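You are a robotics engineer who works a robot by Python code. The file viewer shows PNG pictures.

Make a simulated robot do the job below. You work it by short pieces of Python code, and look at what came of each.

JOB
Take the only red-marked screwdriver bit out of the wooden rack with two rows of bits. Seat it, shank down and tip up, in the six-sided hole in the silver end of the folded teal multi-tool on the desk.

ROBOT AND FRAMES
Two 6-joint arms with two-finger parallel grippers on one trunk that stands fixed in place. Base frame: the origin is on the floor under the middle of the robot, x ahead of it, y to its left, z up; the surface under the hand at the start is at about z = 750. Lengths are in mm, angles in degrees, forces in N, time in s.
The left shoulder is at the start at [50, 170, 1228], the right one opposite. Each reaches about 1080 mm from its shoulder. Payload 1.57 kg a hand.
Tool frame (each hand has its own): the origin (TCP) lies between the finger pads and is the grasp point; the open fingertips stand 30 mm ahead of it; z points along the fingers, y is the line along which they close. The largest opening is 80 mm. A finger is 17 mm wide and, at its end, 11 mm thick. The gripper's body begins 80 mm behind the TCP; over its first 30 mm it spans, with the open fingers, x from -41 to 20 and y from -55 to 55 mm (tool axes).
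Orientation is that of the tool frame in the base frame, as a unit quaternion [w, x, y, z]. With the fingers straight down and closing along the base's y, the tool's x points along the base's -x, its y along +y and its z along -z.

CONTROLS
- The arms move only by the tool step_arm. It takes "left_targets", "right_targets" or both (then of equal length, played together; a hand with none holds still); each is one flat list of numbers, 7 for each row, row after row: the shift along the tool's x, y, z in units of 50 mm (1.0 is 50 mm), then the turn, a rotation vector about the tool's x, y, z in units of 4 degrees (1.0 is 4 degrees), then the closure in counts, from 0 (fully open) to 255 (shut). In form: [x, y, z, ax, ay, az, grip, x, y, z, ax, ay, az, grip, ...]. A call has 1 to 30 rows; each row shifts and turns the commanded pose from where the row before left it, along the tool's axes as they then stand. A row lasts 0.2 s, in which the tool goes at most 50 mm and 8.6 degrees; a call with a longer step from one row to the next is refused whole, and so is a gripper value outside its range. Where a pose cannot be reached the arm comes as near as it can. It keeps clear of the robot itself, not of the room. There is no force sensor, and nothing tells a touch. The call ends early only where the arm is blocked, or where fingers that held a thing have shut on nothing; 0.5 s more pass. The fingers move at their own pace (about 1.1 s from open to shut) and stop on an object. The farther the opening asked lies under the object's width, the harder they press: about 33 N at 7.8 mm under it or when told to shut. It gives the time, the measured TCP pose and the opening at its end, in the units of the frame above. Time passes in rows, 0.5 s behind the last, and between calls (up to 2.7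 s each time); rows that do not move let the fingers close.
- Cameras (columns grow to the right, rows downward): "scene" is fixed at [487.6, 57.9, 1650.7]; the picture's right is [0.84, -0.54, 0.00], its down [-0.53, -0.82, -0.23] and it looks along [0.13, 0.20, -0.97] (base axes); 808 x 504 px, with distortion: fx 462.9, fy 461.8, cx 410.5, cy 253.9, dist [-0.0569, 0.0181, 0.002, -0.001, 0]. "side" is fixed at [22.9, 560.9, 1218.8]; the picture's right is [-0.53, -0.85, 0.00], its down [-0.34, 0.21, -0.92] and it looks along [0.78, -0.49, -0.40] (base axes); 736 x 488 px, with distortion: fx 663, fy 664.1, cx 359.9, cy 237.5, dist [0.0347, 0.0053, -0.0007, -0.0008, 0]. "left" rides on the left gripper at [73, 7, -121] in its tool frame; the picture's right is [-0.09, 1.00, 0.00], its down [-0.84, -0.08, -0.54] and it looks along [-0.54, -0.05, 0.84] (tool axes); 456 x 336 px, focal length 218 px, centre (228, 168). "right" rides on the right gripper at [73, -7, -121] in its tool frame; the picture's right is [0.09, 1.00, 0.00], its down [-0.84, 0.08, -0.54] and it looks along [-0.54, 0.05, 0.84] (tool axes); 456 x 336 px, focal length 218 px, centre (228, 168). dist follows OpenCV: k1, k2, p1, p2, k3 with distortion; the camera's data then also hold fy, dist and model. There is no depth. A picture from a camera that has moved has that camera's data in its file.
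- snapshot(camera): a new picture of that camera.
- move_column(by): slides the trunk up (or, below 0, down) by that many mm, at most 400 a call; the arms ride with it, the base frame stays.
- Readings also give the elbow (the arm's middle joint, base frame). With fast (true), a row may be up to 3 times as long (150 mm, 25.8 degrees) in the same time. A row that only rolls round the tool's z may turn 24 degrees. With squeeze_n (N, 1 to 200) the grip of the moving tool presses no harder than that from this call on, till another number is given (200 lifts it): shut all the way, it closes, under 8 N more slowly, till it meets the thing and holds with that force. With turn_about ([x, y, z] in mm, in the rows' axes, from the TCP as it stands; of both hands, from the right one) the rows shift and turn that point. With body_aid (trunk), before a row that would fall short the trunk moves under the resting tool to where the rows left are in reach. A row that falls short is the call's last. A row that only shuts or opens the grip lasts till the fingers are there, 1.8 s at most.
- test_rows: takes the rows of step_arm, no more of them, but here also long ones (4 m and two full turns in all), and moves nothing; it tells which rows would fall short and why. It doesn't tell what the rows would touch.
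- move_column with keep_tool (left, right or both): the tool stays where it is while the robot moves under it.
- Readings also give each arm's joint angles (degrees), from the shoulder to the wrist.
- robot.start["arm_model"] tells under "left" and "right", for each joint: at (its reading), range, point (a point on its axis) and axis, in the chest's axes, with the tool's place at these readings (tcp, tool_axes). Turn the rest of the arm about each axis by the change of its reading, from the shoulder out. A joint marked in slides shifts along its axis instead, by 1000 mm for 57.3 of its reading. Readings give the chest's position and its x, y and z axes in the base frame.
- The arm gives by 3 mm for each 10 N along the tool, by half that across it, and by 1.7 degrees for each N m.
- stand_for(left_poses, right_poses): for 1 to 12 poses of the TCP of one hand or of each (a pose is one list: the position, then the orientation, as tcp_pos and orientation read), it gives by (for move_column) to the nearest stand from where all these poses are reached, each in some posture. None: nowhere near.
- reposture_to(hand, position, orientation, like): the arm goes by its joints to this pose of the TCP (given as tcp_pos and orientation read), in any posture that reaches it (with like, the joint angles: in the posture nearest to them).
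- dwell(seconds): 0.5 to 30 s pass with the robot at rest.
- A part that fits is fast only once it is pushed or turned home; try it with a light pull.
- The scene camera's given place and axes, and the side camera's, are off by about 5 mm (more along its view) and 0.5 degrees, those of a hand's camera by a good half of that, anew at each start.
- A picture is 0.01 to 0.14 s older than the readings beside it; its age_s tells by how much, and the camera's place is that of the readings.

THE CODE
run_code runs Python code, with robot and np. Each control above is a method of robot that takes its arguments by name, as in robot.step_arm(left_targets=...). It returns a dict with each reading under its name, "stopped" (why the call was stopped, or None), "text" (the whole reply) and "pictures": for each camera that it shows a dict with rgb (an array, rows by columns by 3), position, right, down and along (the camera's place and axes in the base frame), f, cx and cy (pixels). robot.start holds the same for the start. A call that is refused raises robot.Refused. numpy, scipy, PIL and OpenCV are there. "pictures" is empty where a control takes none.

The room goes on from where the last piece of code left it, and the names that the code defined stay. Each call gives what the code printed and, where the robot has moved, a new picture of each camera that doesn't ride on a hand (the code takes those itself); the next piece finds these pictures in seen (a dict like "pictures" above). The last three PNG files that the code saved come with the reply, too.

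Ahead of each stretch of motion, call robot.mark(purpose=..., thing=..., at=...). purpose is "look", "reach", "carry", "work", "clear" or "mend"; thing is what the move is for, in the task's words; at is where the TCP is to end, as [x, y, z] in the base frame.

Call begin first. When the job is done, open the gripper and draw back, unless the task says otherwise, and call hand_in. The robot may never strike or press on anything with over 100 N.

Request:
begin()

```text
The code runs in /workdir/runs/start0.
t: 0.0
left_tcp_pos: [794.3, 170.5, 1007.3]
left_orientation: [0.0, 0.001, 1.0, -0.001]
left_width: 80.1
left_joint angles: [0.0, 0.0, 8.9, 10.7, 0.0, -90.0, 0.0]
left_elbow: [695.8, 168.6, 1227.6]
right_tcp_pos: [651.3, -65.5, 1008.2]
right_orientation: [0.0, 0.0, 1.0, -0.001]
right_width: 80.1
right_joint angles: [-9.9, 0.0, 6.0, 6.0, 0.0, -89.9, 9.9]
right_elbow: [553.3, -84.2, 1227.6]
trunk travel left (down, up): [-733.0, 237.0]
chest position: [1.1, 0.4, 1227.4]
chest axes: [[1.0, -0.0002, -0.0007], [0.0002, 1.0, -0.0001], [0.0007, 0.0001, 1.0]]
at 0 s; pictures: scene, side
```

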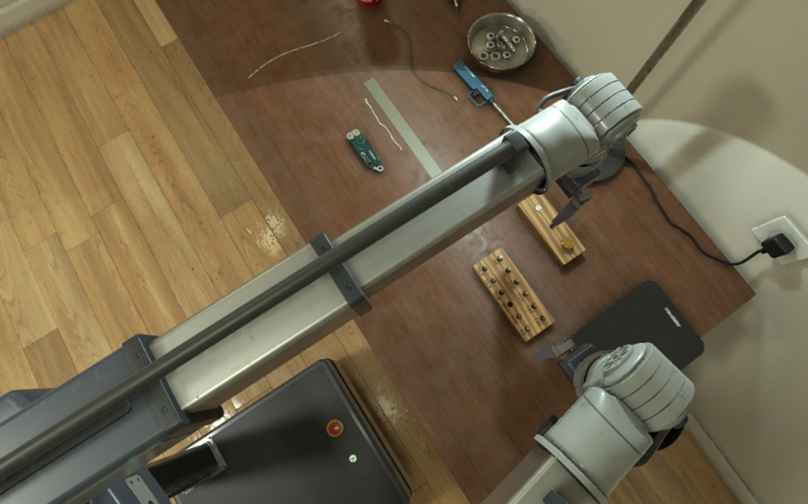

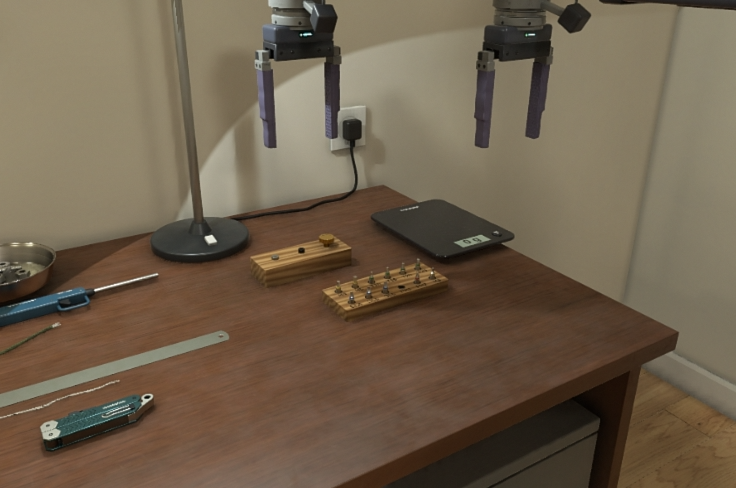

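```python
from PIL import Image
import cv2, json
print(robot.start.keys())
print(robot.start['arm_model'])
P=robot.start['pictures']
for k,v in P.items(): print(k,{a:b for a,b in v.items() if a!='rgb'})
def crop(p,box,s,name):
    im=Image.fromarray(p['rgb'] if isinstance(p,dict) else p).crop(box); im=im.resize((im.width*s,im.height*s),Image.BICUBIC); im.save(name)
crop(P['scene'],(455,185,605,355),6,'a.png')
crop(P['side'],(305,240,465,330),8,'b.png')
crop(P['side'],(25,380,175,460),8,'c.png')
```

```text
dict_keys(['stopped', 'text', 't', 'left_tcp_pos', 'left_orientation', 'left_width', 'left_joint angles', 'left_elbow', 'right_tcp_pos', 'right_orientation', 'right_width', 'right_joint angles', 'right_elbow', 'trunk travel left (down, up)', 'chest position', 'chest axes', 'pictures', 'arm_model'])
{'left': {'at': [0.0, 0.0, 8.94, 10.69, 0.0, -90.0, 0.0], 'range': [[-107.0, 107.0], [0.0, 0.0], [0.0, 14.0], [0.0, 14.0], [-164.0, 164.0], [-115.0, 115.0], [-172.0, 172.0]], 'point': [[49.2, 169.8, -109.3], [49.1, 169.8, 0.7], [485.0, 169.8, 1.1], [691.7, 169.8, 1.2], [691.7, 169.8, 1.2], [791.7, 169.8, 1.3], [791.7, 169.8, -63.7]], 'axis': [[-0.0007, -0.0001, 1.0], [0.0, 0.0, 0.0], [1.0, 0.0, 0.0007], [1.0, 0.0, 0.0007], [-1.0, 0.0, -0.0007], [0.0, -1.0, -0.0002], [-0.0007, -0.0002, 1.0]], 'slides': [False, False, True, True, False, False, False], 'tcp': [791.8, 169.9, -218.7], 'tool_axes': [[-1.0, 0.0, -0.0007], [0.0, 1.0, 0.0002], [0.0007, 0.0002, -1.0]]}, 'right': {'at': [-9.88, 0.0, 6.0, 6.0, -0.01, -89.95, 9.89], 'range': [[-107.0, 107.0], [0.0, 0.0], [0.0, 14.0], [0.0, 14.0], [-164.0, 164.0], [-115.0, 115.0], [-172.0, 172.0]], 'point': [[49.2, -170.2, -109.3], [49.1, -170.2, 0.7], [428.1, -104.2, 1.0], [551.0, -82.8, 1.1], [551.0, -82.8, 1.1], [649.5, -65.6, 1.2], [649.6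, -65.6, -63.8]], 'axis': [[0.0007, 0.0001, -1.0], [0.0, 0.0, 0.0], [0.9852, 0.1716, 0.0008], [0.9852, 0.1716, 0.0008], [0.9852, 0.1716, 0.0008], [0.1716, -0.9852, 0.0001], [0.0017, 0.0002, -1.0]], 'slides': [False, False, True, True, False, False, False], 'tcp': [649.9, -65.6, -218.8], 'tool_axes': [[-1.0, 0.0002, -0.0017], [0.0003, 1.0, 0.0002], [0.0017, 0.0002, -1.0]]}}
scene {'position': array([ 487.6,   57.9, 1650.7]), 'right': array([ 0.8402, -0.5422,  0.    ]), 'down': array([-0.5274, -0.8172, -0.2323]), 'along': array([ 0.126 ,  0.1952, -0.9726]), 'f': 462.9, 'cx': 410.5, 'cy': 253.9, 'fy': 461.8, 'dist': array([-0.0569,  0.0181,  0.002 , -0.001 ,  0.    ]), 'model': 'radial', 'age_s': 0.052}
right {'position': array([ 578.2,  -72.6, 1127.9]), 'right': array([-0.091 ,  0.9959,  0.0012]), 'down': array([0.8359, 0.0758, 0.5436]), 'along': array([ 0.5412,  0.0505, -0.8394]), 'f': 217.9, 'cx': 228.0, 'cy': 168.0, 'age_s': 0.034}
left {'position': array([ 719.3,  176.1, 1128.8]), 'right': array([ 0.0912,  0.9958, -0.0012]), 'down': array([ 0.8371, -0.076 ,  0.5417]), 'along': array([ 0.5394, -0.0504, -0.8405]), 'f': 217.9, 'cx': 228.0, 'cy': 168.0, 'age_s': 0.023}
side {'position': array([  22.9,  560.9, 1218.8]), 'right': array([-0.5318, -0.8468,  0.    ]), 'down': array([-0.3402,  0.2136, -0.9158]), 'along': array([ 0.7755, -0.487 , -0.4017]), 'f': 663.0, 'cx': 359.9, 'cy': 237.5, 'fy': 664.1, 'dist': array([ 0.0347,  0.0053, -0.0007, -0.0008,  0.    ]), 'model': 'radial', 'age_s': 0.104}
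at 0 s; pictures: a.png, b.png, c.png
```

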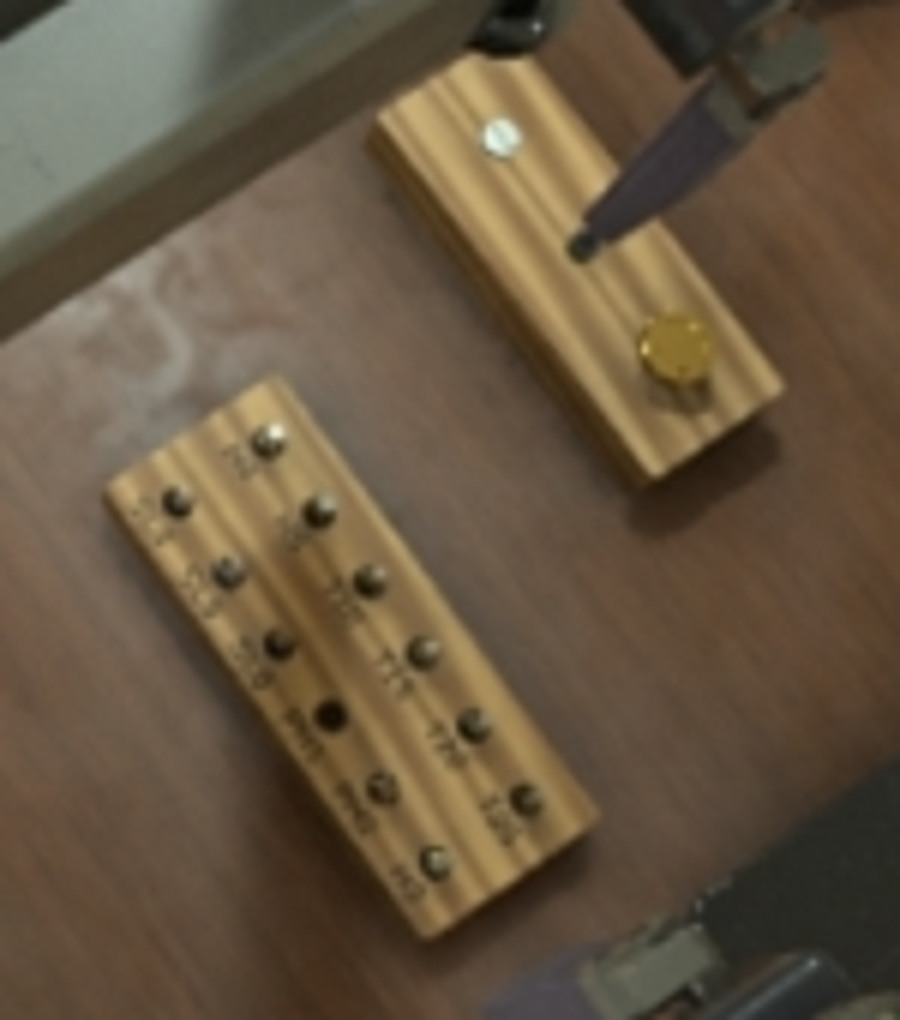

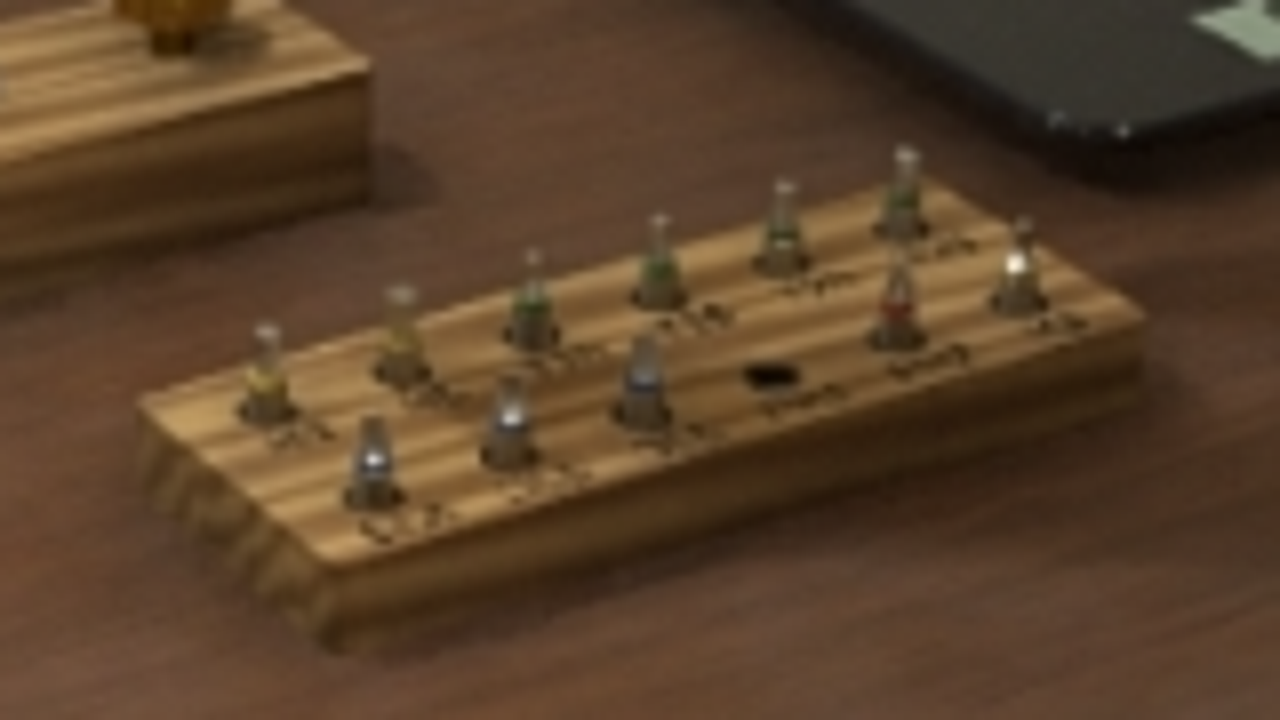

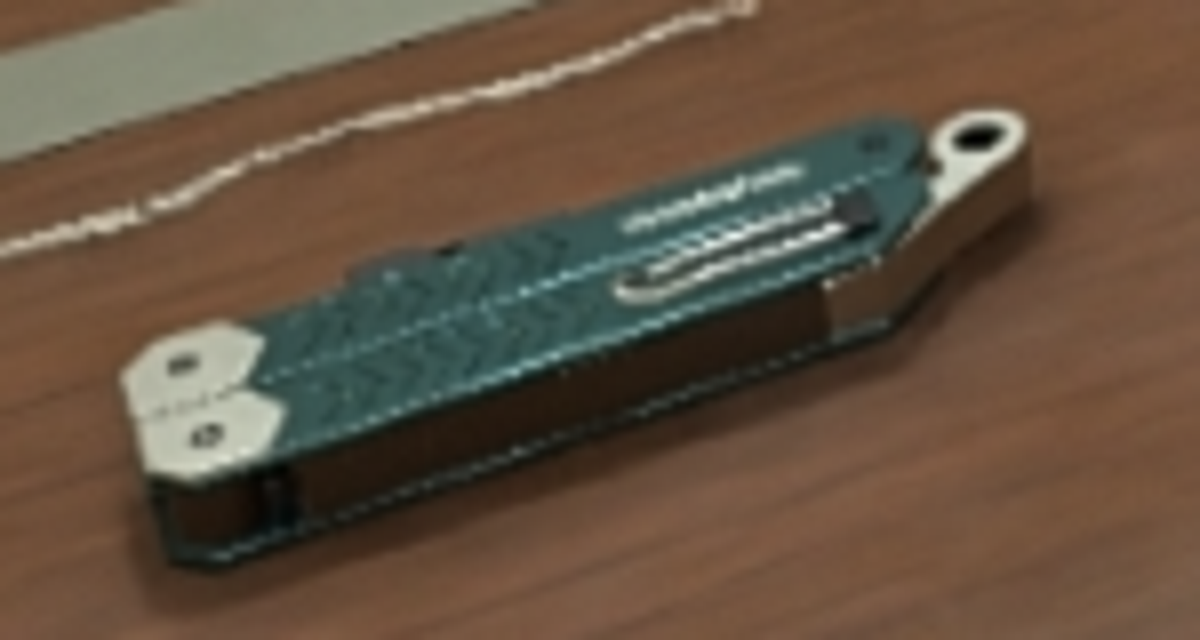

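```python
def ray(p,uv):
    K=np.array([[p['f'],0,p['cx']],[0,p.get('fy',p['f']),p['cy']],[0,0,1]])
    n=cv2.undistortPoints(np.array([[uv]],float),K,np.array(p.get('dist',np.zeros(5)),float))[0,0]
    d=n[0]*np.array(p['right'])+n[1]*np.array(p['down'])+np.array(p['along'])
    return np.array(p['position'],float),d/np.linalg.norm(d)
def onz(p,uv,z):
    o,d=ray(p,uv); return o+d*(z-o[2])/d[2]
def tri(*obs):
    A=np.zeros((3,3));b=np.zeros(3);R=[]
    for p,uv in obs:
        o,d=ray(p,uv);M=np.eye(3)-np.outer(d,d);A+=M;b+=M@o;R.append((o,M))
    x=np.linalg.solve(A,b); return x,[round(float(np.linalg.norm(M@(x-o))),2) for o,M in R]
def proj(p,X):
    X=np.atleast_2d(np.array(X,float))-np.array(p['position'])
    c=np.stack([X@np.array(p['right']),X@np.array(p['down']),X@np.array(p['along'])],1)
    K=np.array([[p['f'],0,p['cx']],[0,p.get('fy',p['f']),p['cy']],[0,0,1]])
    uv,_=cv2.projectPoints(c,np.zeros(3),np.zeros(3),K,np.array(p.get('dist',np.zeros(5)),float)); return uv[:,0]
def uc(box,s,x,y): return (box[0]+(x+.5)/s-.5,box[1]+(y+.5)/s-.5)
np.set_printoptions(precision=2,suppress=True)
S,D=P['scene'],P['side']
ba=(455,185);bb=(305,240)
for n,a,b in [('c1',(105,490),(335,570)),('c2',(277,378),(138,402)),('c3',(598,820),(930,182)),('c4',(428,938),(1145,315)),('empty',(331,715),(771,375)),('red',(381,790),(897,310))]:
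    print(n,tri((S,uc(ba,6,*a)),(D,uc(bb,8,*b))))
print('hole',tri((S,(380,168)),(D,uc((25,380),8,977,136))))
crop(P['scene'],(335,118,395,183),14,'a.png')
crop(P['left'],(0,0,456,336),2,'b.png')
crop(P['right'],(0,0,456,336),2,'c.png')
```

```text
c1 (array([694.15, 154.15, 764.37]), [5.93, 5.93])
c2 (array([763.12, 154.25, 765.23]), [5.71, 5.71])
c3 (array([764.6 , -22.29, 763.91]), [3.76, 3.76])
c4 (array([697.2 , -22.23, 764.06]), [4.26, 4.26])
empty (array([712.18,  52.44, 765.53]), [4.42, 4.42])
red (array([710.48,  24.81, 771.9 ]), [5.0, 5.0])
hole (array([653.62, 433.04, 760.61]), [8.08, 8.08])
at 0 s; pictures: a.png, b.png, c.png
```

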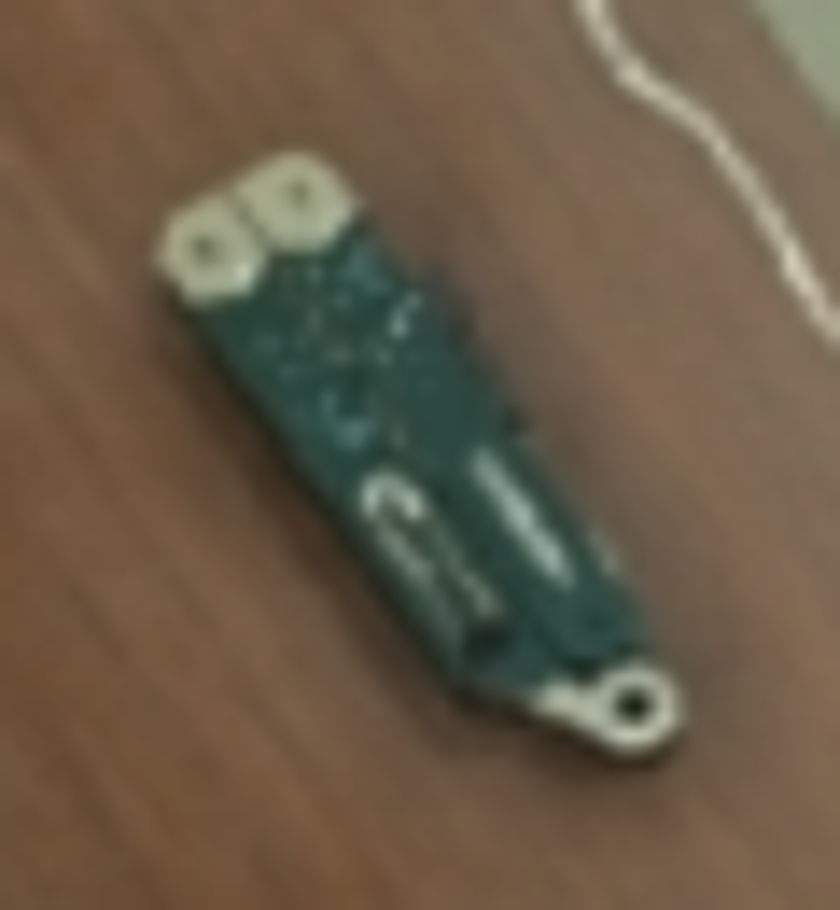

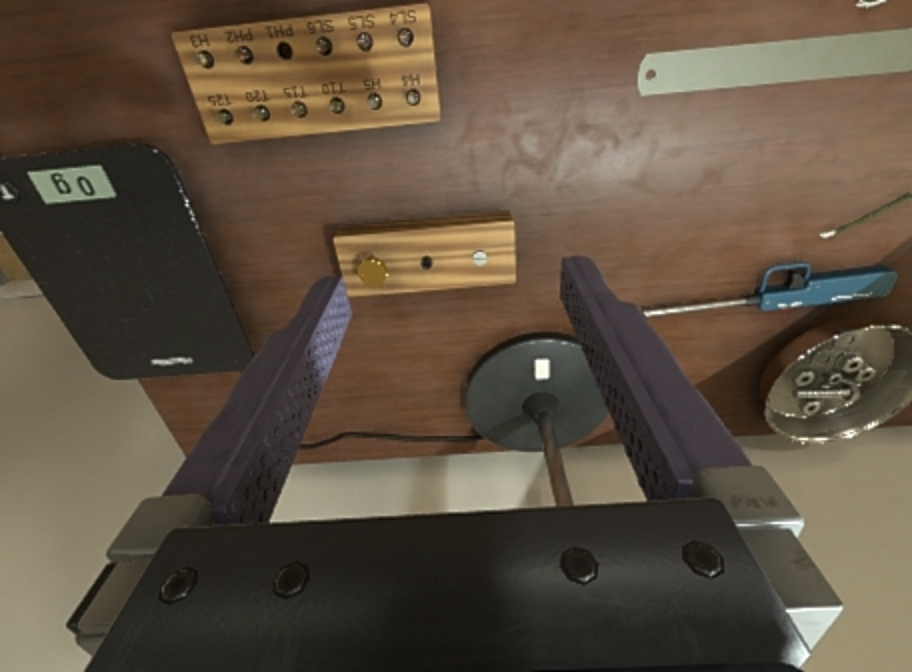

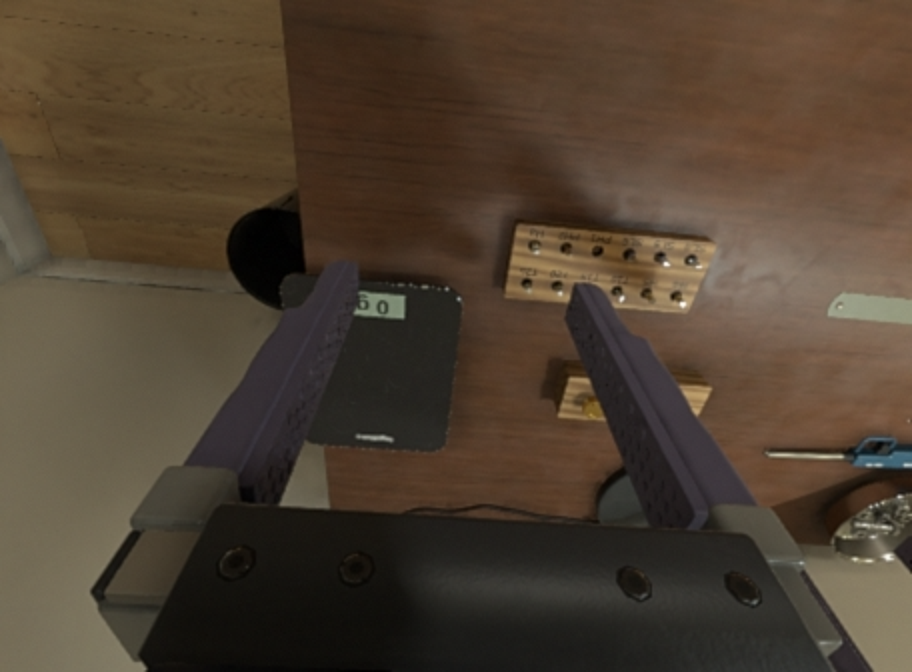

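```python
from scipy.spatial.transform import Rotation as Rot
def R_of(q): return Rot.from_quat([q[1],q[2],q[3],q[0]])
def q_of(R):
    q=R.as_quat(); return [q[3],q[0],q[1],q[2]]
for name,kw in [('down20',dict(left_targets=[0,0,.4,0,0,0,0])),('down50',dict(left_targets=[0,0,1,0,0,0,0])),('down200',dict(left_targets=[0,0,1,0,0,0,0]*4)),
  ('both down',dict(left_targets=[0,0,1,0,0,0,0]*4,right_targets=[0,0,1,0,0,0,0]*4)),
  ('lateral',dict(left_targets=[84/200,-145/200,0,0,0,0,0]*4)),
  ('lateral both',dict(left_targets=[84/250,-145/250,0.6,0,0,0,0]*5,right_targets=[0.2,-150/250,0.6,0,0,0,0]*5))]:
    try: print(name,robot.test_rows(**kw)['text'])
    except Exception as e: print(name,'ERR',e)
print(robot.stand_for(left_poses=[[710,25,800,0,0,1,0],[654,433,800,0,0,1,0],[654,433,830,0,0,1,0]])['text'])
L,Rr=P['left'],P['right']
crop(L,(78,0,228,80),8,'a.png'); crop(Rr,(245,100,365,165),10,'b.png')
```

```text
down20 left hand would fall short: row 1 (row 1: the arm can't take that pose from this posture; short by 20.0 mm and 0.0 degrees; no clear posture reaches the last pose from here; with body_aid the robot looks for a place from which the rows are in reach)
down50 left hand would fall short: row 1 (row 1: the arm can't take that pose from this posture; short by 49.0 mm and 0.0 degrees; the last pose is in reach with the trunk moved by -50.0 mm; with body_aid the robot looks for a place from which the rows are in reach)
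down200 left hand would fall short: row 1, 2, 3, 4 (row 1: the arm can't take that pose from this posture; short by 49.0 mm and 0.0 degrees; the last pose is in reach with the trunk moved by -200.0 mm; with body_aid the robot looks for a place from which the rows are in reach)
both down left hand would fall short: row 1, 2, 3, 4 (row 1: the arm can't take that pose from this posture; short by 49.0 mm and 0.0 degrees; the last pose is in reach with the trunk moved by -200.0 mm; with body_aid the robot looks for a place from which the rows are in reach)
right hand would fall short: row 1, 2, 3, 4 (row 1: the arm can't take that pose from this posture; short by 49.0 mm and 0.0 degrees; the last pose is in reach with the trunk moved by -200.0 mm; with body_aid the robot looks for a place from which the rows are in reach)
lateral every row is in reach
lateral both left hand would fall short: row 1, 2, 3, 4, 5 (row 1: the arm can't take that pose from this posture; short by 44.0 mm and 0.0 degrees; the last pose is in reach with the trunk moved by -150.0 mm; with body_aid the robot looks for a place from which the rows are in reach)
right hand would fall short: row 1, 2, 3, 4, 5 (row 1: the arm can't take that pose from this posture; short by 43.0 mm and 0.0 degrees; the last pose is in reach with the trunk moved by -150.0 mm; with body_aid the robot looks for a place from which the rows are in reach)
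by: None
at 0 s; pictures: scene, side, a.png, b.png
```

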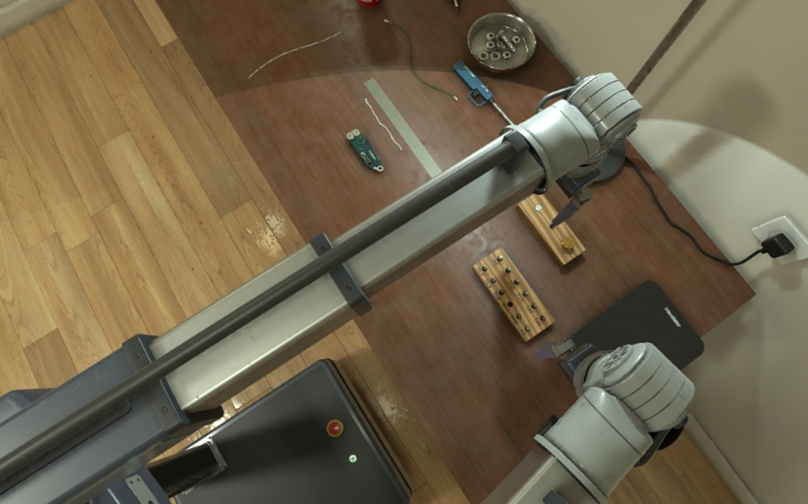

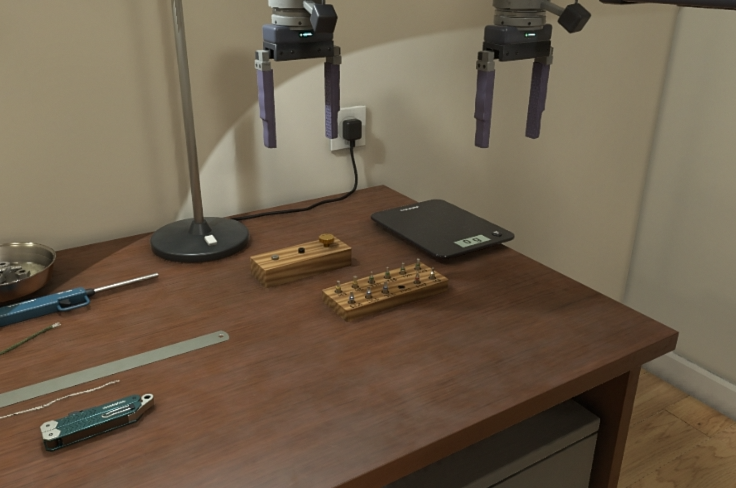

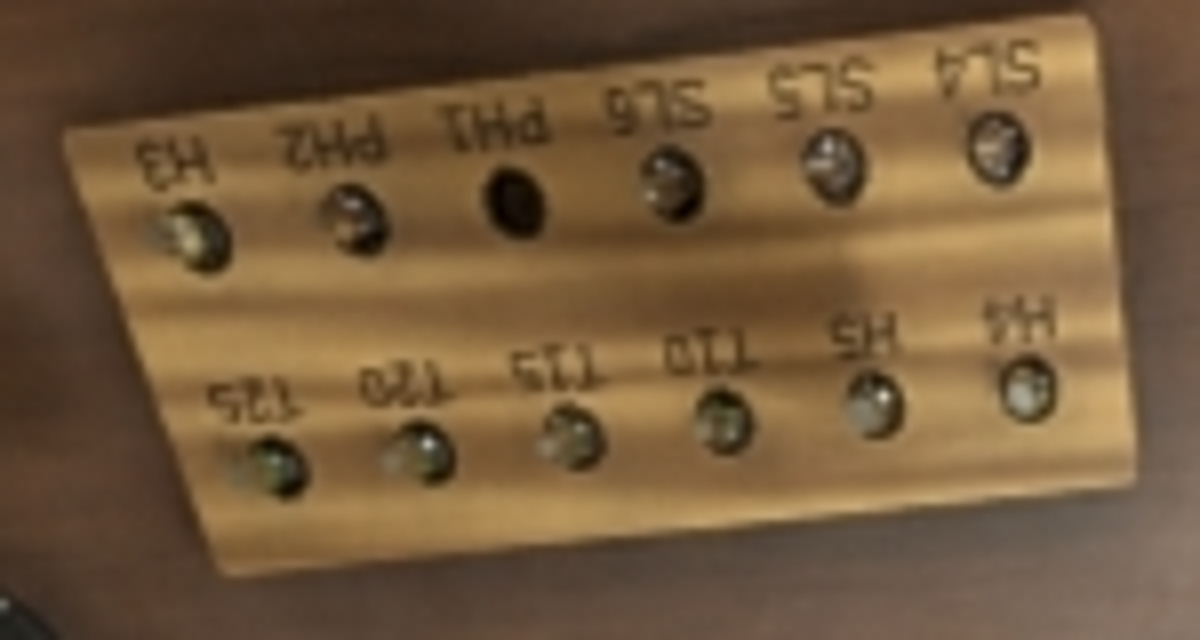

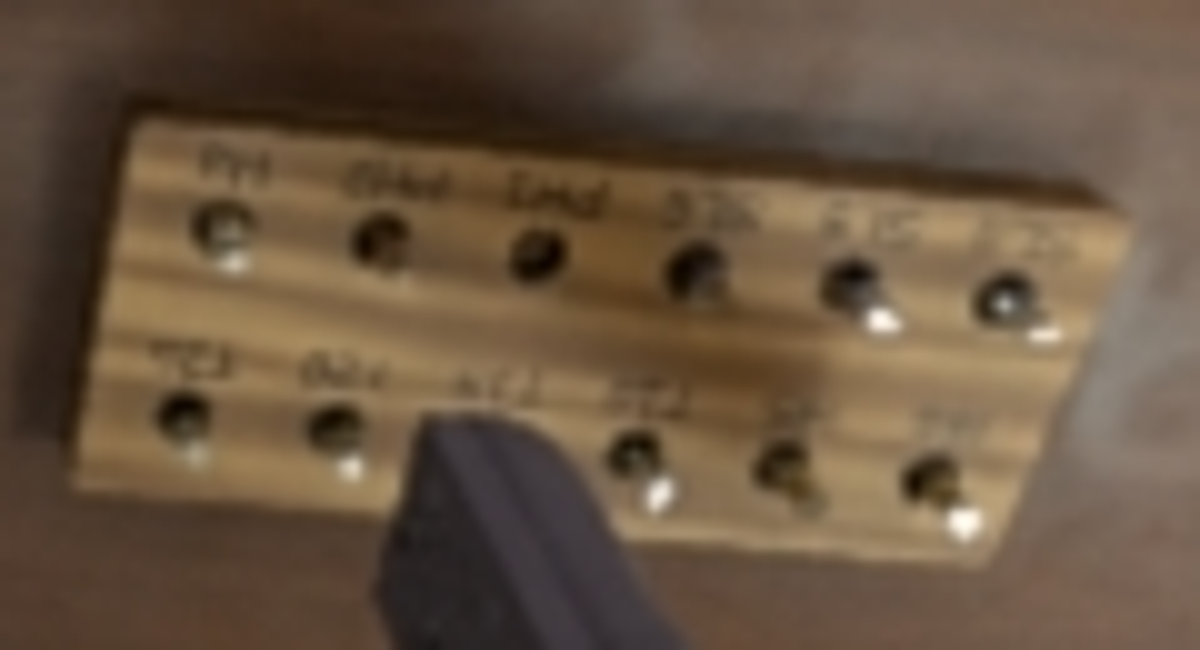

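```python
bl=(78,0);br=(245,100)
for n,a,b,c,d in [('c1',(105,490),(335,570),(1090,12),(1135,212)),('c2',(277,378),(138,402),(1137,482),(985,568)),('c3',(598,820),(930,182),(220,578),(72,490)),('c4',(428,938),(1145,315),(60,130),(135,118)),('empty',(331,715),(771,375),(515,204),(538,256)),('red',(381,790),(897,337),(357,220),(380,242))]:
    o=[(S,uc(ba,6,*a)),(D,uc(bb,8,*b)),(L,uc(bl,8,*c)),(Rr,uc(br,10,*d))]
    print(n,tri(*o[2:]),tri(*o))
for n,uv in [('scale1',(572,338)),('scale2',(652,280)),('scale3',(704,347)),('desk edge',(355,320)),('desk edge',(468,503)),('desk edge',(152,0)),('desk corner',(755,295)),('lampbase',(600,150))]:
    print(n,onz(S,uv,750))
print('desk corner',onz(D,(677,333),750))
bc=(25,380);bs=(335,118)
for n,a,b in [('hole',(633,706),(977,136)),('p1',(207,247),(206,435)),('p2',(299,194),(181,362))]:
    print(n,tri((S,uc(bs,14,*a)),(D,uc(bc,8,*b))),onz(S,uc(bs,14,*a),766),onz(D,uc(bc,8,*b),766))
import inspect
print([m for m in dir(robot) if not m.startswith('_')])
```

```text
c1 (array([689.89, 159.52, 775.47]), [1.08, 1.08]) (array([690.35, 157.88, 770.56]), [9.1, 4.67, 2.67, 3.82])
c2 (array([758.52, 159.42, 776.82]), [1.2, 1.2]) (array([759.51, 157.85, 771.21]), [8.91, 4.21, 2.39, 4.33])
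c3 (array([758.08, -12.41, 777.66]), [0.28, 0.28]) (array([760.18, -16.72, 770.13]), [7.7, 2.89, 1.54, 5.59])
c4 (array([689.29, -12.19, 776.74]), [0.44, 0.44]) (array([691.21, -16.02, 770.97]), [8.65, 3.87, 2.94, 4.56])
empty (array([706.38,  60.  , 777.41]), [0.61, 0.61]) (array([707.58,  57.27, 771.83]), [8.06, 3.61, 2.27, 4.35])
red (array([706.22,  32.65, 777.56]), [0.69, 0.69]) (array([707.33,  29.38, 771.82]), [8.26, 3.49, 2.29, 4.62])
scale1 [776.01 -71.2  750.  ]
scale2 [982.39 -68.86 750.  ]
scale3 [ 984.89 -228.8   750.  ]
desk edge [442.5  186.14 750.  ]
desk edge [ 441.64 -204.16  750.  ]
desk edge [ 425.87 1099.22  750.  ]
desk corner [1142.62 -209.    750.  ]
lampbase [1070.85  211.51  750.  ]
desk corner [ 440.57 -194.86  750.  ]
hole (array([653.13, 433.18, 761.  ]), [8.03, 8.03]) [648.05 423.37 766.  ] [654.32 440.03 766.  ]
p1 (array([637.95, 531.43, 765.15]), [8.7, 8.7]) [633.84 521.9  766.  ] [645.78 538.17 766.  ]
p2 (array([654.25, 531.63, 765.19]), [8.86, 8.86]) [650.03 521.93 766.  ] [662.45 538.49 766.  ]
['Refused', 'start']
at 0 s; pictures: none, as the robot has not moved
```

```python
R0=R_of([0,0,1,0])
def Ryaw(a): return Rot.from_euler('z',a,degrees=True)*R0
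st=robot.start
log=[]
def rows_to(p0,Ra,p1,Rb,n,g0,g1,ease=True):
    p0=np.array(p0,float);p1=np.array(p1,float)
    rv=(Ra.inv()*Rb).as_rotvec(); out=[];pp=p0;Rp=Ra
    for i in range(1,n+1):
        s=i/n; s=(1-np.cos(np.pi*s))/2 if ease else s
        p=p0+(p1-p0)*s;R=Ra*Rot.from_rotvec(rv*s)
        out+=list(Rp.inv().apply(p-pp)/50)+list(np.degrees((Rp.inv()*R).as_rotvec())/4)+[float(round(g0+(g1-g0)*i/n))]
        pp,Rp=p,R
    return [float(x) for x in out]
def show(r):
    for k in ['t','stopped','left_tcp_pos','left_orientation','left_width','left_joint angles','right_tcp_pos','chest position']: print(k,r.get(k))
def snap(tag,cams=('left',)):
    d={'tag':tag}
    for c in cams:
        r=robot.snapshot(camera=c); d[c]=r['pictures'][c]; d['r']={k:v for k,v in r.items() if k!='pictures'}
    log.append(d); return d
log.append({'tag':'start','left':P['left'],'right':P['right'],'side':P['side'],'scene':P['scene'],'r':{k:v for k,v in st.items() if k!='pictures'}})
lt=rows_to(st['left_tcp_pos'],R0,[706,31,st['left_tcp_pos'][2]],R0,8,0,198)
rt=rows_to(st['right_tcp_pos'],R0,[590,-160,st['right_tcp_pos'][2]],R0,8,0,0)
t=robot.test_rows(left_targets=lt,right_targets=rt)['text'];print(t)
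if 'short' not in t:
    robot.mark(purpose='reach',thing='red-marked screwdriver bit',at=[706,31,807])
    r=robot.step_arm(left_targets=lt,right_targets=rt);show(r)
    d=snap('over',('left','right'))
    r=robot.move_column(by=-165);show(r)
    d=snap('near',('left','right','side','scene'))
    print(d['r'])
    crop(d['left'],(0,0,456,336),2,'a.png');crop(d['right'],(0,0,456,336),2,'b.png');crop(d['left'],(180,80,280,160),10,'c.png')
```

```text
every row is in reach
t 2.0
stopped None
left_tcp_pos [704.8, 28.2, 1006.1]
left_orientation [-0.001, 0.0, 1.0, 0.003]
left_width 17.6
left_joint angles [-12.3, 0.0, 6.9, 8.6, -0.3, -90.1, 12.3]
right_tcp_pos [590.7, -160.5, 1006.8]
chest position [0.8, -0.1, 1227.4]
t 4.2
stopped None
left_tcp_pos [705.1, 28.5, 841.2]
left_orientation [0.0, 0.001, 1.0, 0.003]
left_width 17.6
left_joint angles [-12.2, 0.0, 6.9, 8.6, -0.2, -90.1, 12.3]
right_tcp_pos [590.3, -160.0, 842.4]
chest position [0.1, 0.7, 1063.3]
{'stopped': None, 'text': 'taken', 'taken': ''}
at 4 s; pictures: scene, side, a.png, b.png, c.png
```

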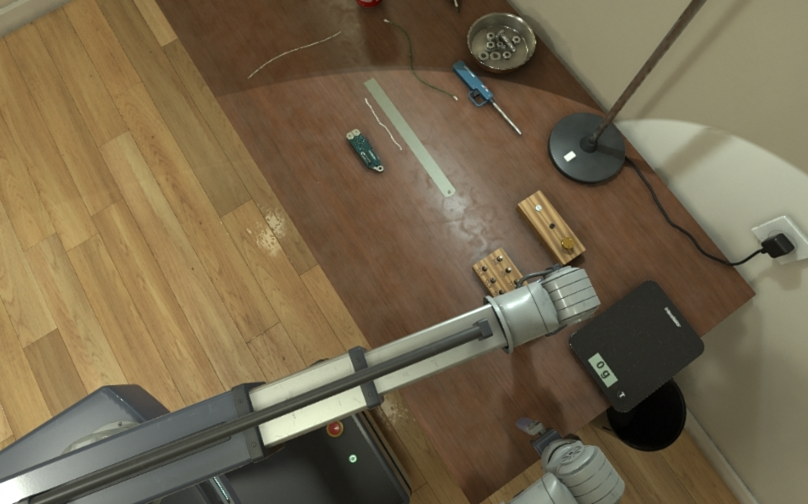

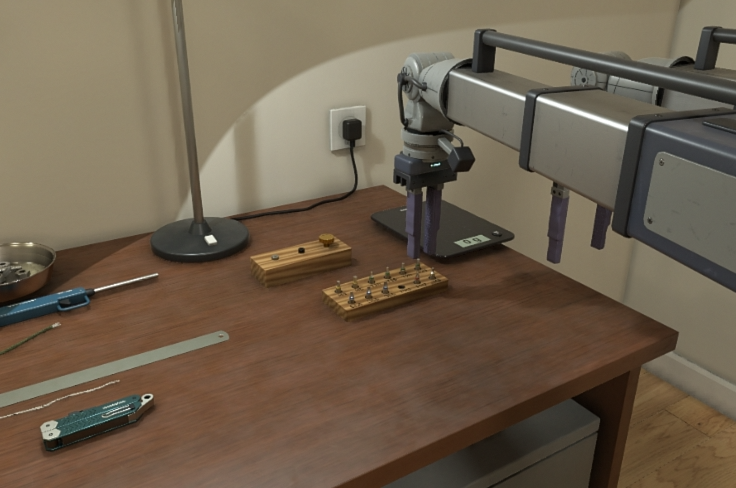

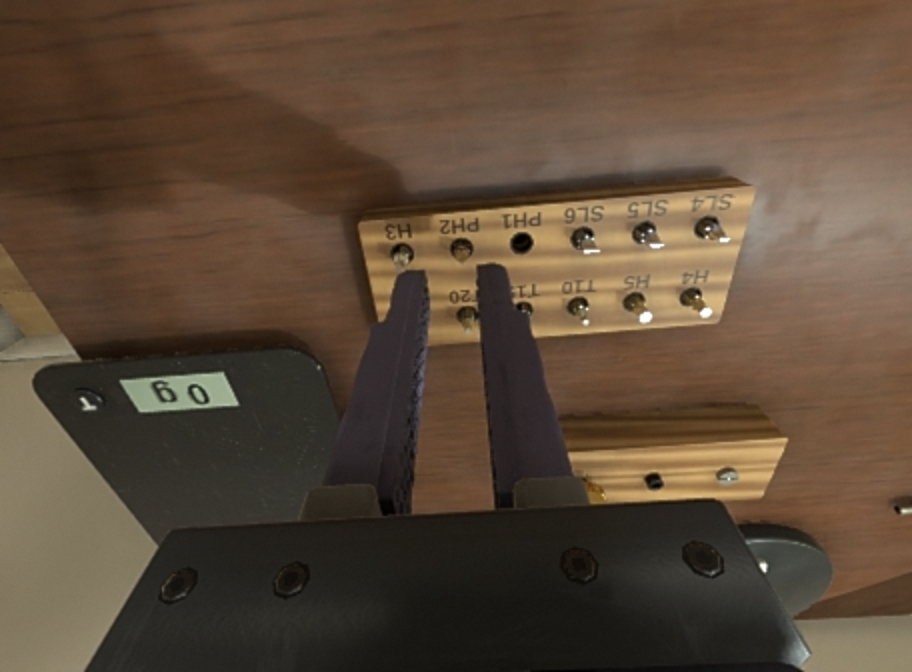

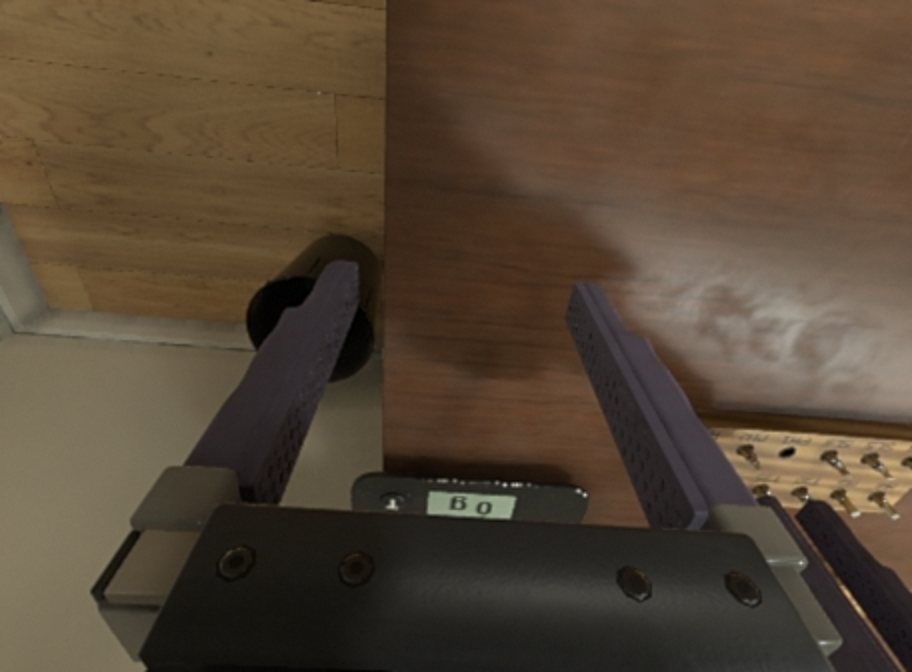

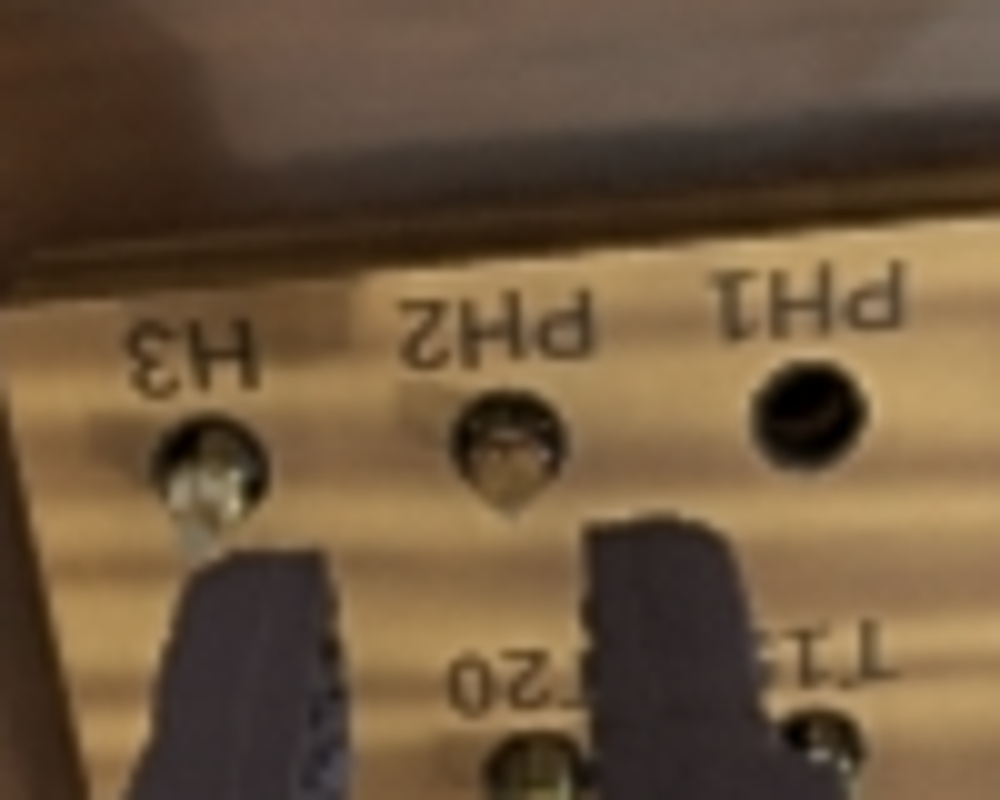

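```python
def avg(cam,n=8):
    ims=[];ps=[]
    for i in range(n):
        p=robot.snapshot(camera=cam)['pictures'][cam]; ims.append(p['rgb'].astype(np.float32)); ps.append(p['position'])
    q=dict(p); q['fl']=np.mean(ims,0); q['rgb']=np.clip(q['fl']+.5,0,255).astype(np.uint8); q['sd']=float(np.std(ims,0).mean()); q['psd']=np.std(ps,0)
    return q
def look(tag,r,cams=('left','side','scene','right'),n=6):
    d={'tag':tag,'r':{k:v for k,v in r.items() if k!='pictures'}}
    for c in cams: d[c]=avg(c,n)
    log.append(d); return d
def crop2(p,box,s,name=None,gamma=1.0,interp=cv2.INTER_LANCZOS4,gain=1):
    a=(p['fl'] if 'fl' in p else p['rgb'].astype(np.float32))[box[1]:box[3],box[0]:box[2]]
    a=cv2.resize(a,None,fx=s,fy=s,interpolation=interp); a=(255*np.clip(gain*a/255,0,1)**gamma).astype(np.uint8)
    if name: Image.fromarray(a).save(name)
    return a
near=look('near_avg',r,n=10)
for c in ('left','side','scene','right'): print(c,near[c]['sd'],near[c]['psd'],near[c]['position'],repr(near[c]['along'].tolist()))
crop2(near['left'],(188,105,288,145),14,'a.png',0.7)
crop2(near['side'],(385,235,450,300),16,'b.png',0.8)
crop2(near['right'],(355,205,456,270),12,'c.png',0.8)
```

```text
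left 4.220240592956543 [0. 0. 0.] [629.9  34.5 963.7] [0.5399, -0.0454, -0.8406]
side 0.7131293416023254 [0. 0. 0.] [  22.9  560.9 1218.8] [0.7755, -0.487, -0.4017]
scene 0.737064778804779 [0. 0. 0.] [ 487.6   57.9 1650.7] [0.126, 0.1952, -0.9726]
right 3.6951122283935547 [0. 0. 0.] [ 517.1 -167.3  962.1] [0.5387, 0.0489, -0.841]
at 4 s; pictures: a.png, b.png, c.png
```

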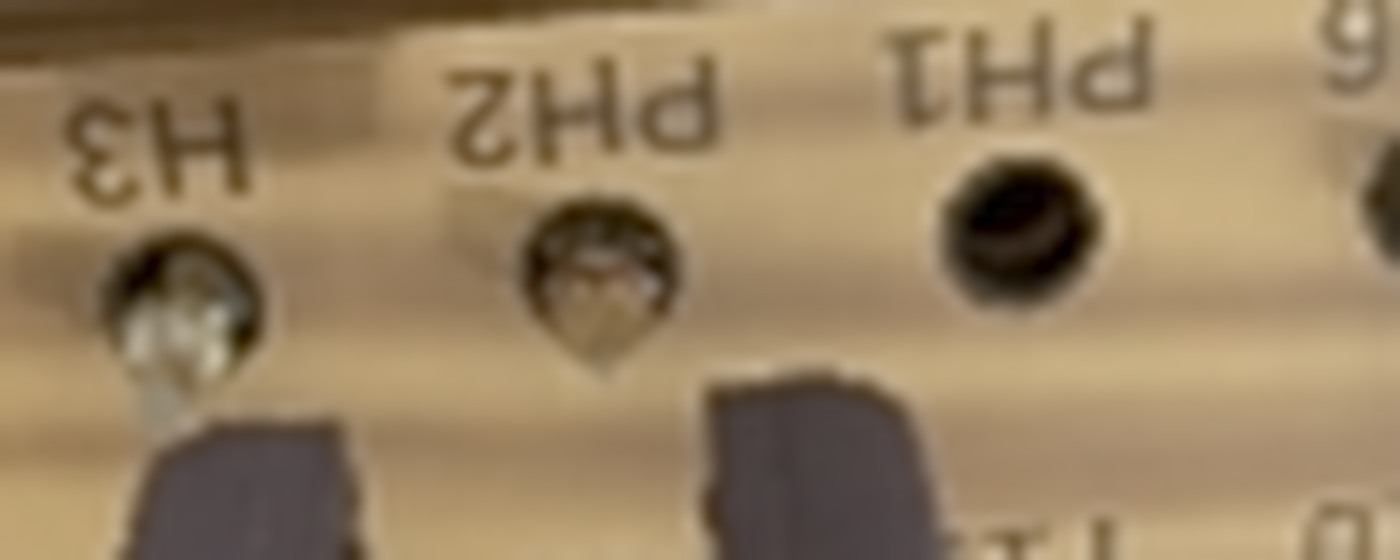

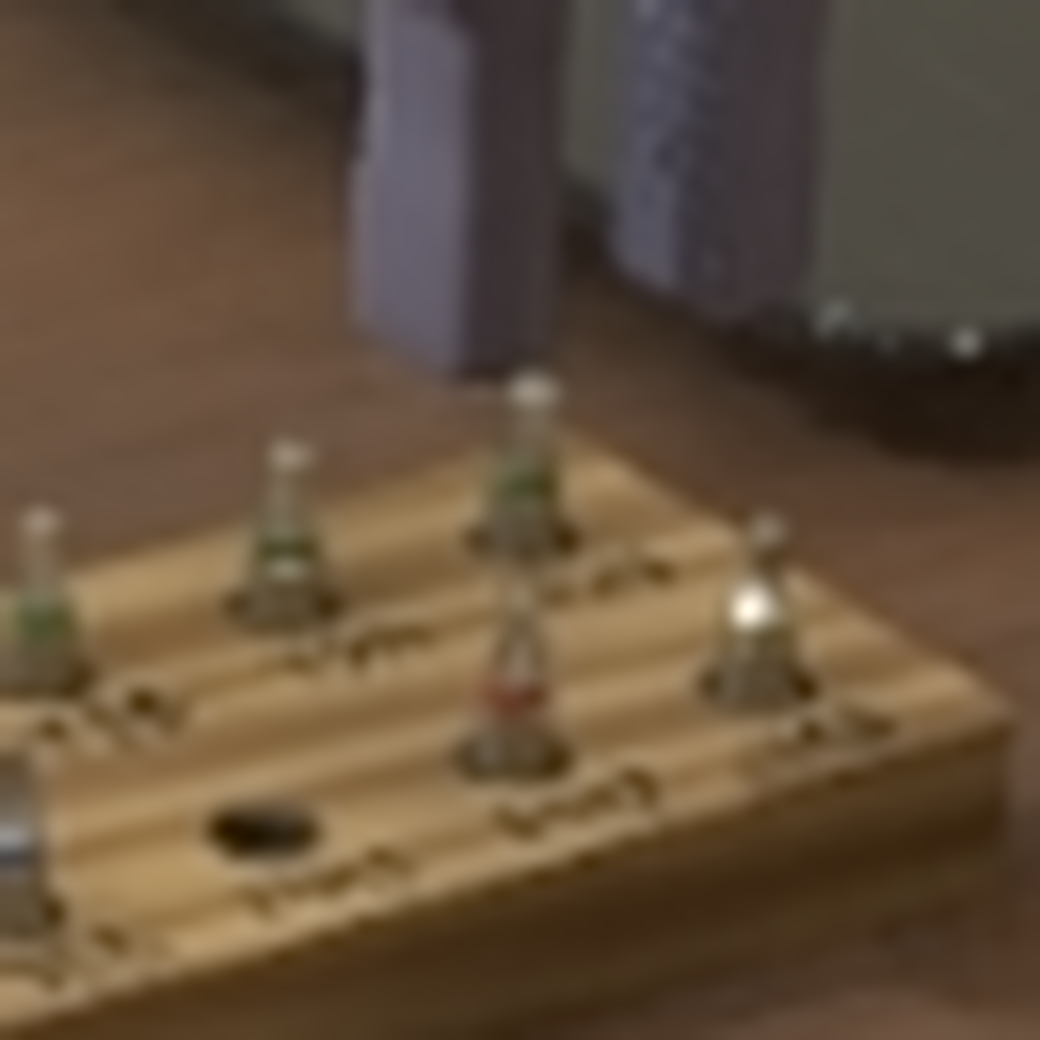

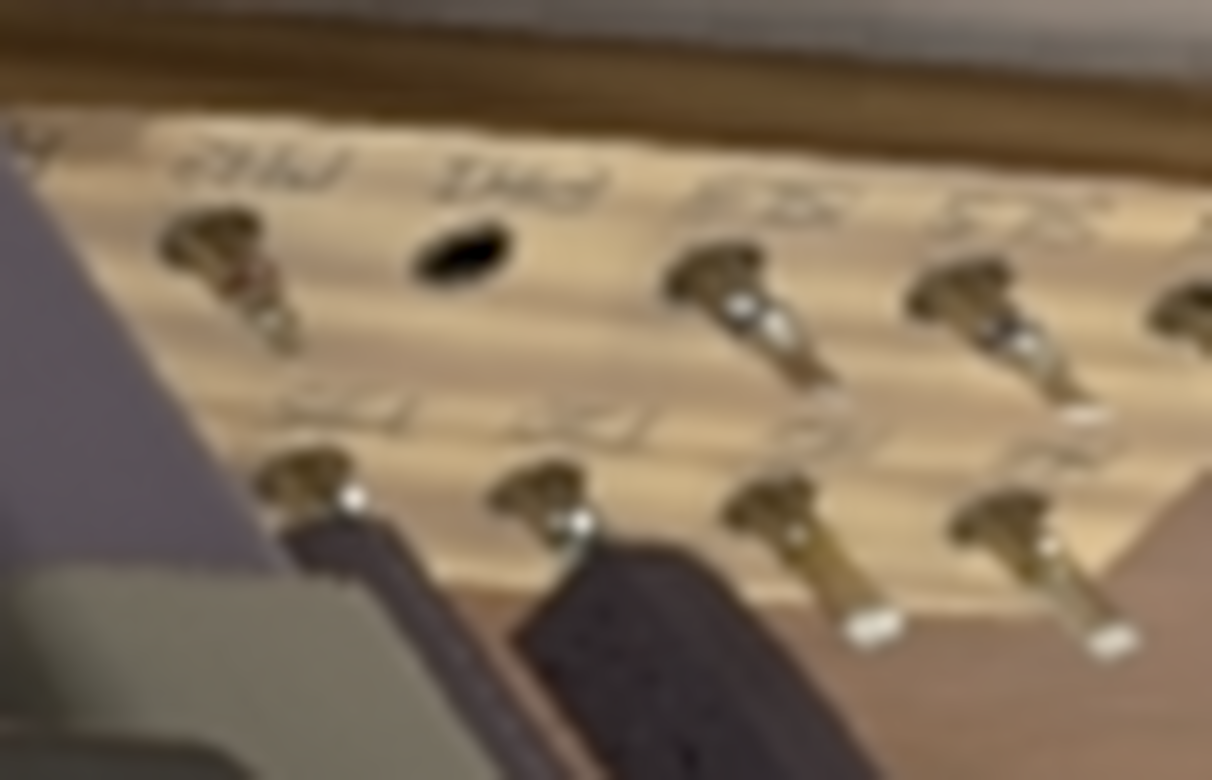

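```python
from scipy.optimize import least_squares
from scipy import ndimage as ndi
near['left']=avg('left',40)
def gray(p):
    a=p['fl'] if 'fl' in p else p['rgb'].astype(np.float32)
    return a@np.array([.299,.587,.114],np.float32)
def camR(p):
    M=np.stack([p['right'],p['down'],p['along']],1).astype(float);U,_,V=np.linalg.svd(M);return U@V
def fproj(p,X):
    c=(np.atleast_2d(X)-p['position'])@np.stack([p['right'],p['down'],p['along']],1)
    x=c[:,0]/c[:,2];y=c[:,1]/c[:,2]
    if 'dist' in p:
        k1,k2,p1,p2,k3=p['dist'];r2=x*x+y*y;f=1+k1*r2+k2*r2*r2
        x,y=x*f+2*p1*x*y+p2*(r2+2*x*x),y*f+p1*(r2+2*y*y)+2*p2*x*y
    return np.stack([p['f']*x+p['cx'],p.get('fy',p['f'])*y+p['cy']],1)
def ortho(p,z,x0,x1,y0,y1,res,color=False,interp=cv2.INTER_CUBIC):
    xs=np.arange(x0,x1,res);ys=np.arange(y0,y1,res);X,Y=np.meshgrid(xs,ys,indexing='ij')
    uv=fproj(p,np.stack([X.ravel(),Y.ravel(),np.full(X.size,z)],1)).reshape(X.shape+(2,)).astype(np.float32)
    src=(p['fl'] if 'fl' in p else p['rgb'].astype(np.float32)) if color else gray(p)
    return cv2.remap(src,uv[...,0],uv[...,1],interp,borderValue=0)
views={'L0':log[0]['left'],'L1':log[1]['left'],'L2':near['left'],'R0':log[0]['right'],'R1':log[1]['right'],'R2':near['right'],'S':log[0]['scene'],'D':near['side']}
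ims=[ortho(v,773,675,775,-30,175,1/3,True) for v in views.values()]
Image.fromarray(np.clip(np.vstack([np.hstack(ims[i:i+2]) for i in range(0,8,2)]),0,255).astype(np.uint8)).save('a.png')
crop2(log[1]['left'],(0,0,456,336),2,'b.png')
crop2(near['left'],(218,113,244,137),36,'c.png',0.6)
```

```text
at 4 s; pictures: a.png, b.png, c.png
```

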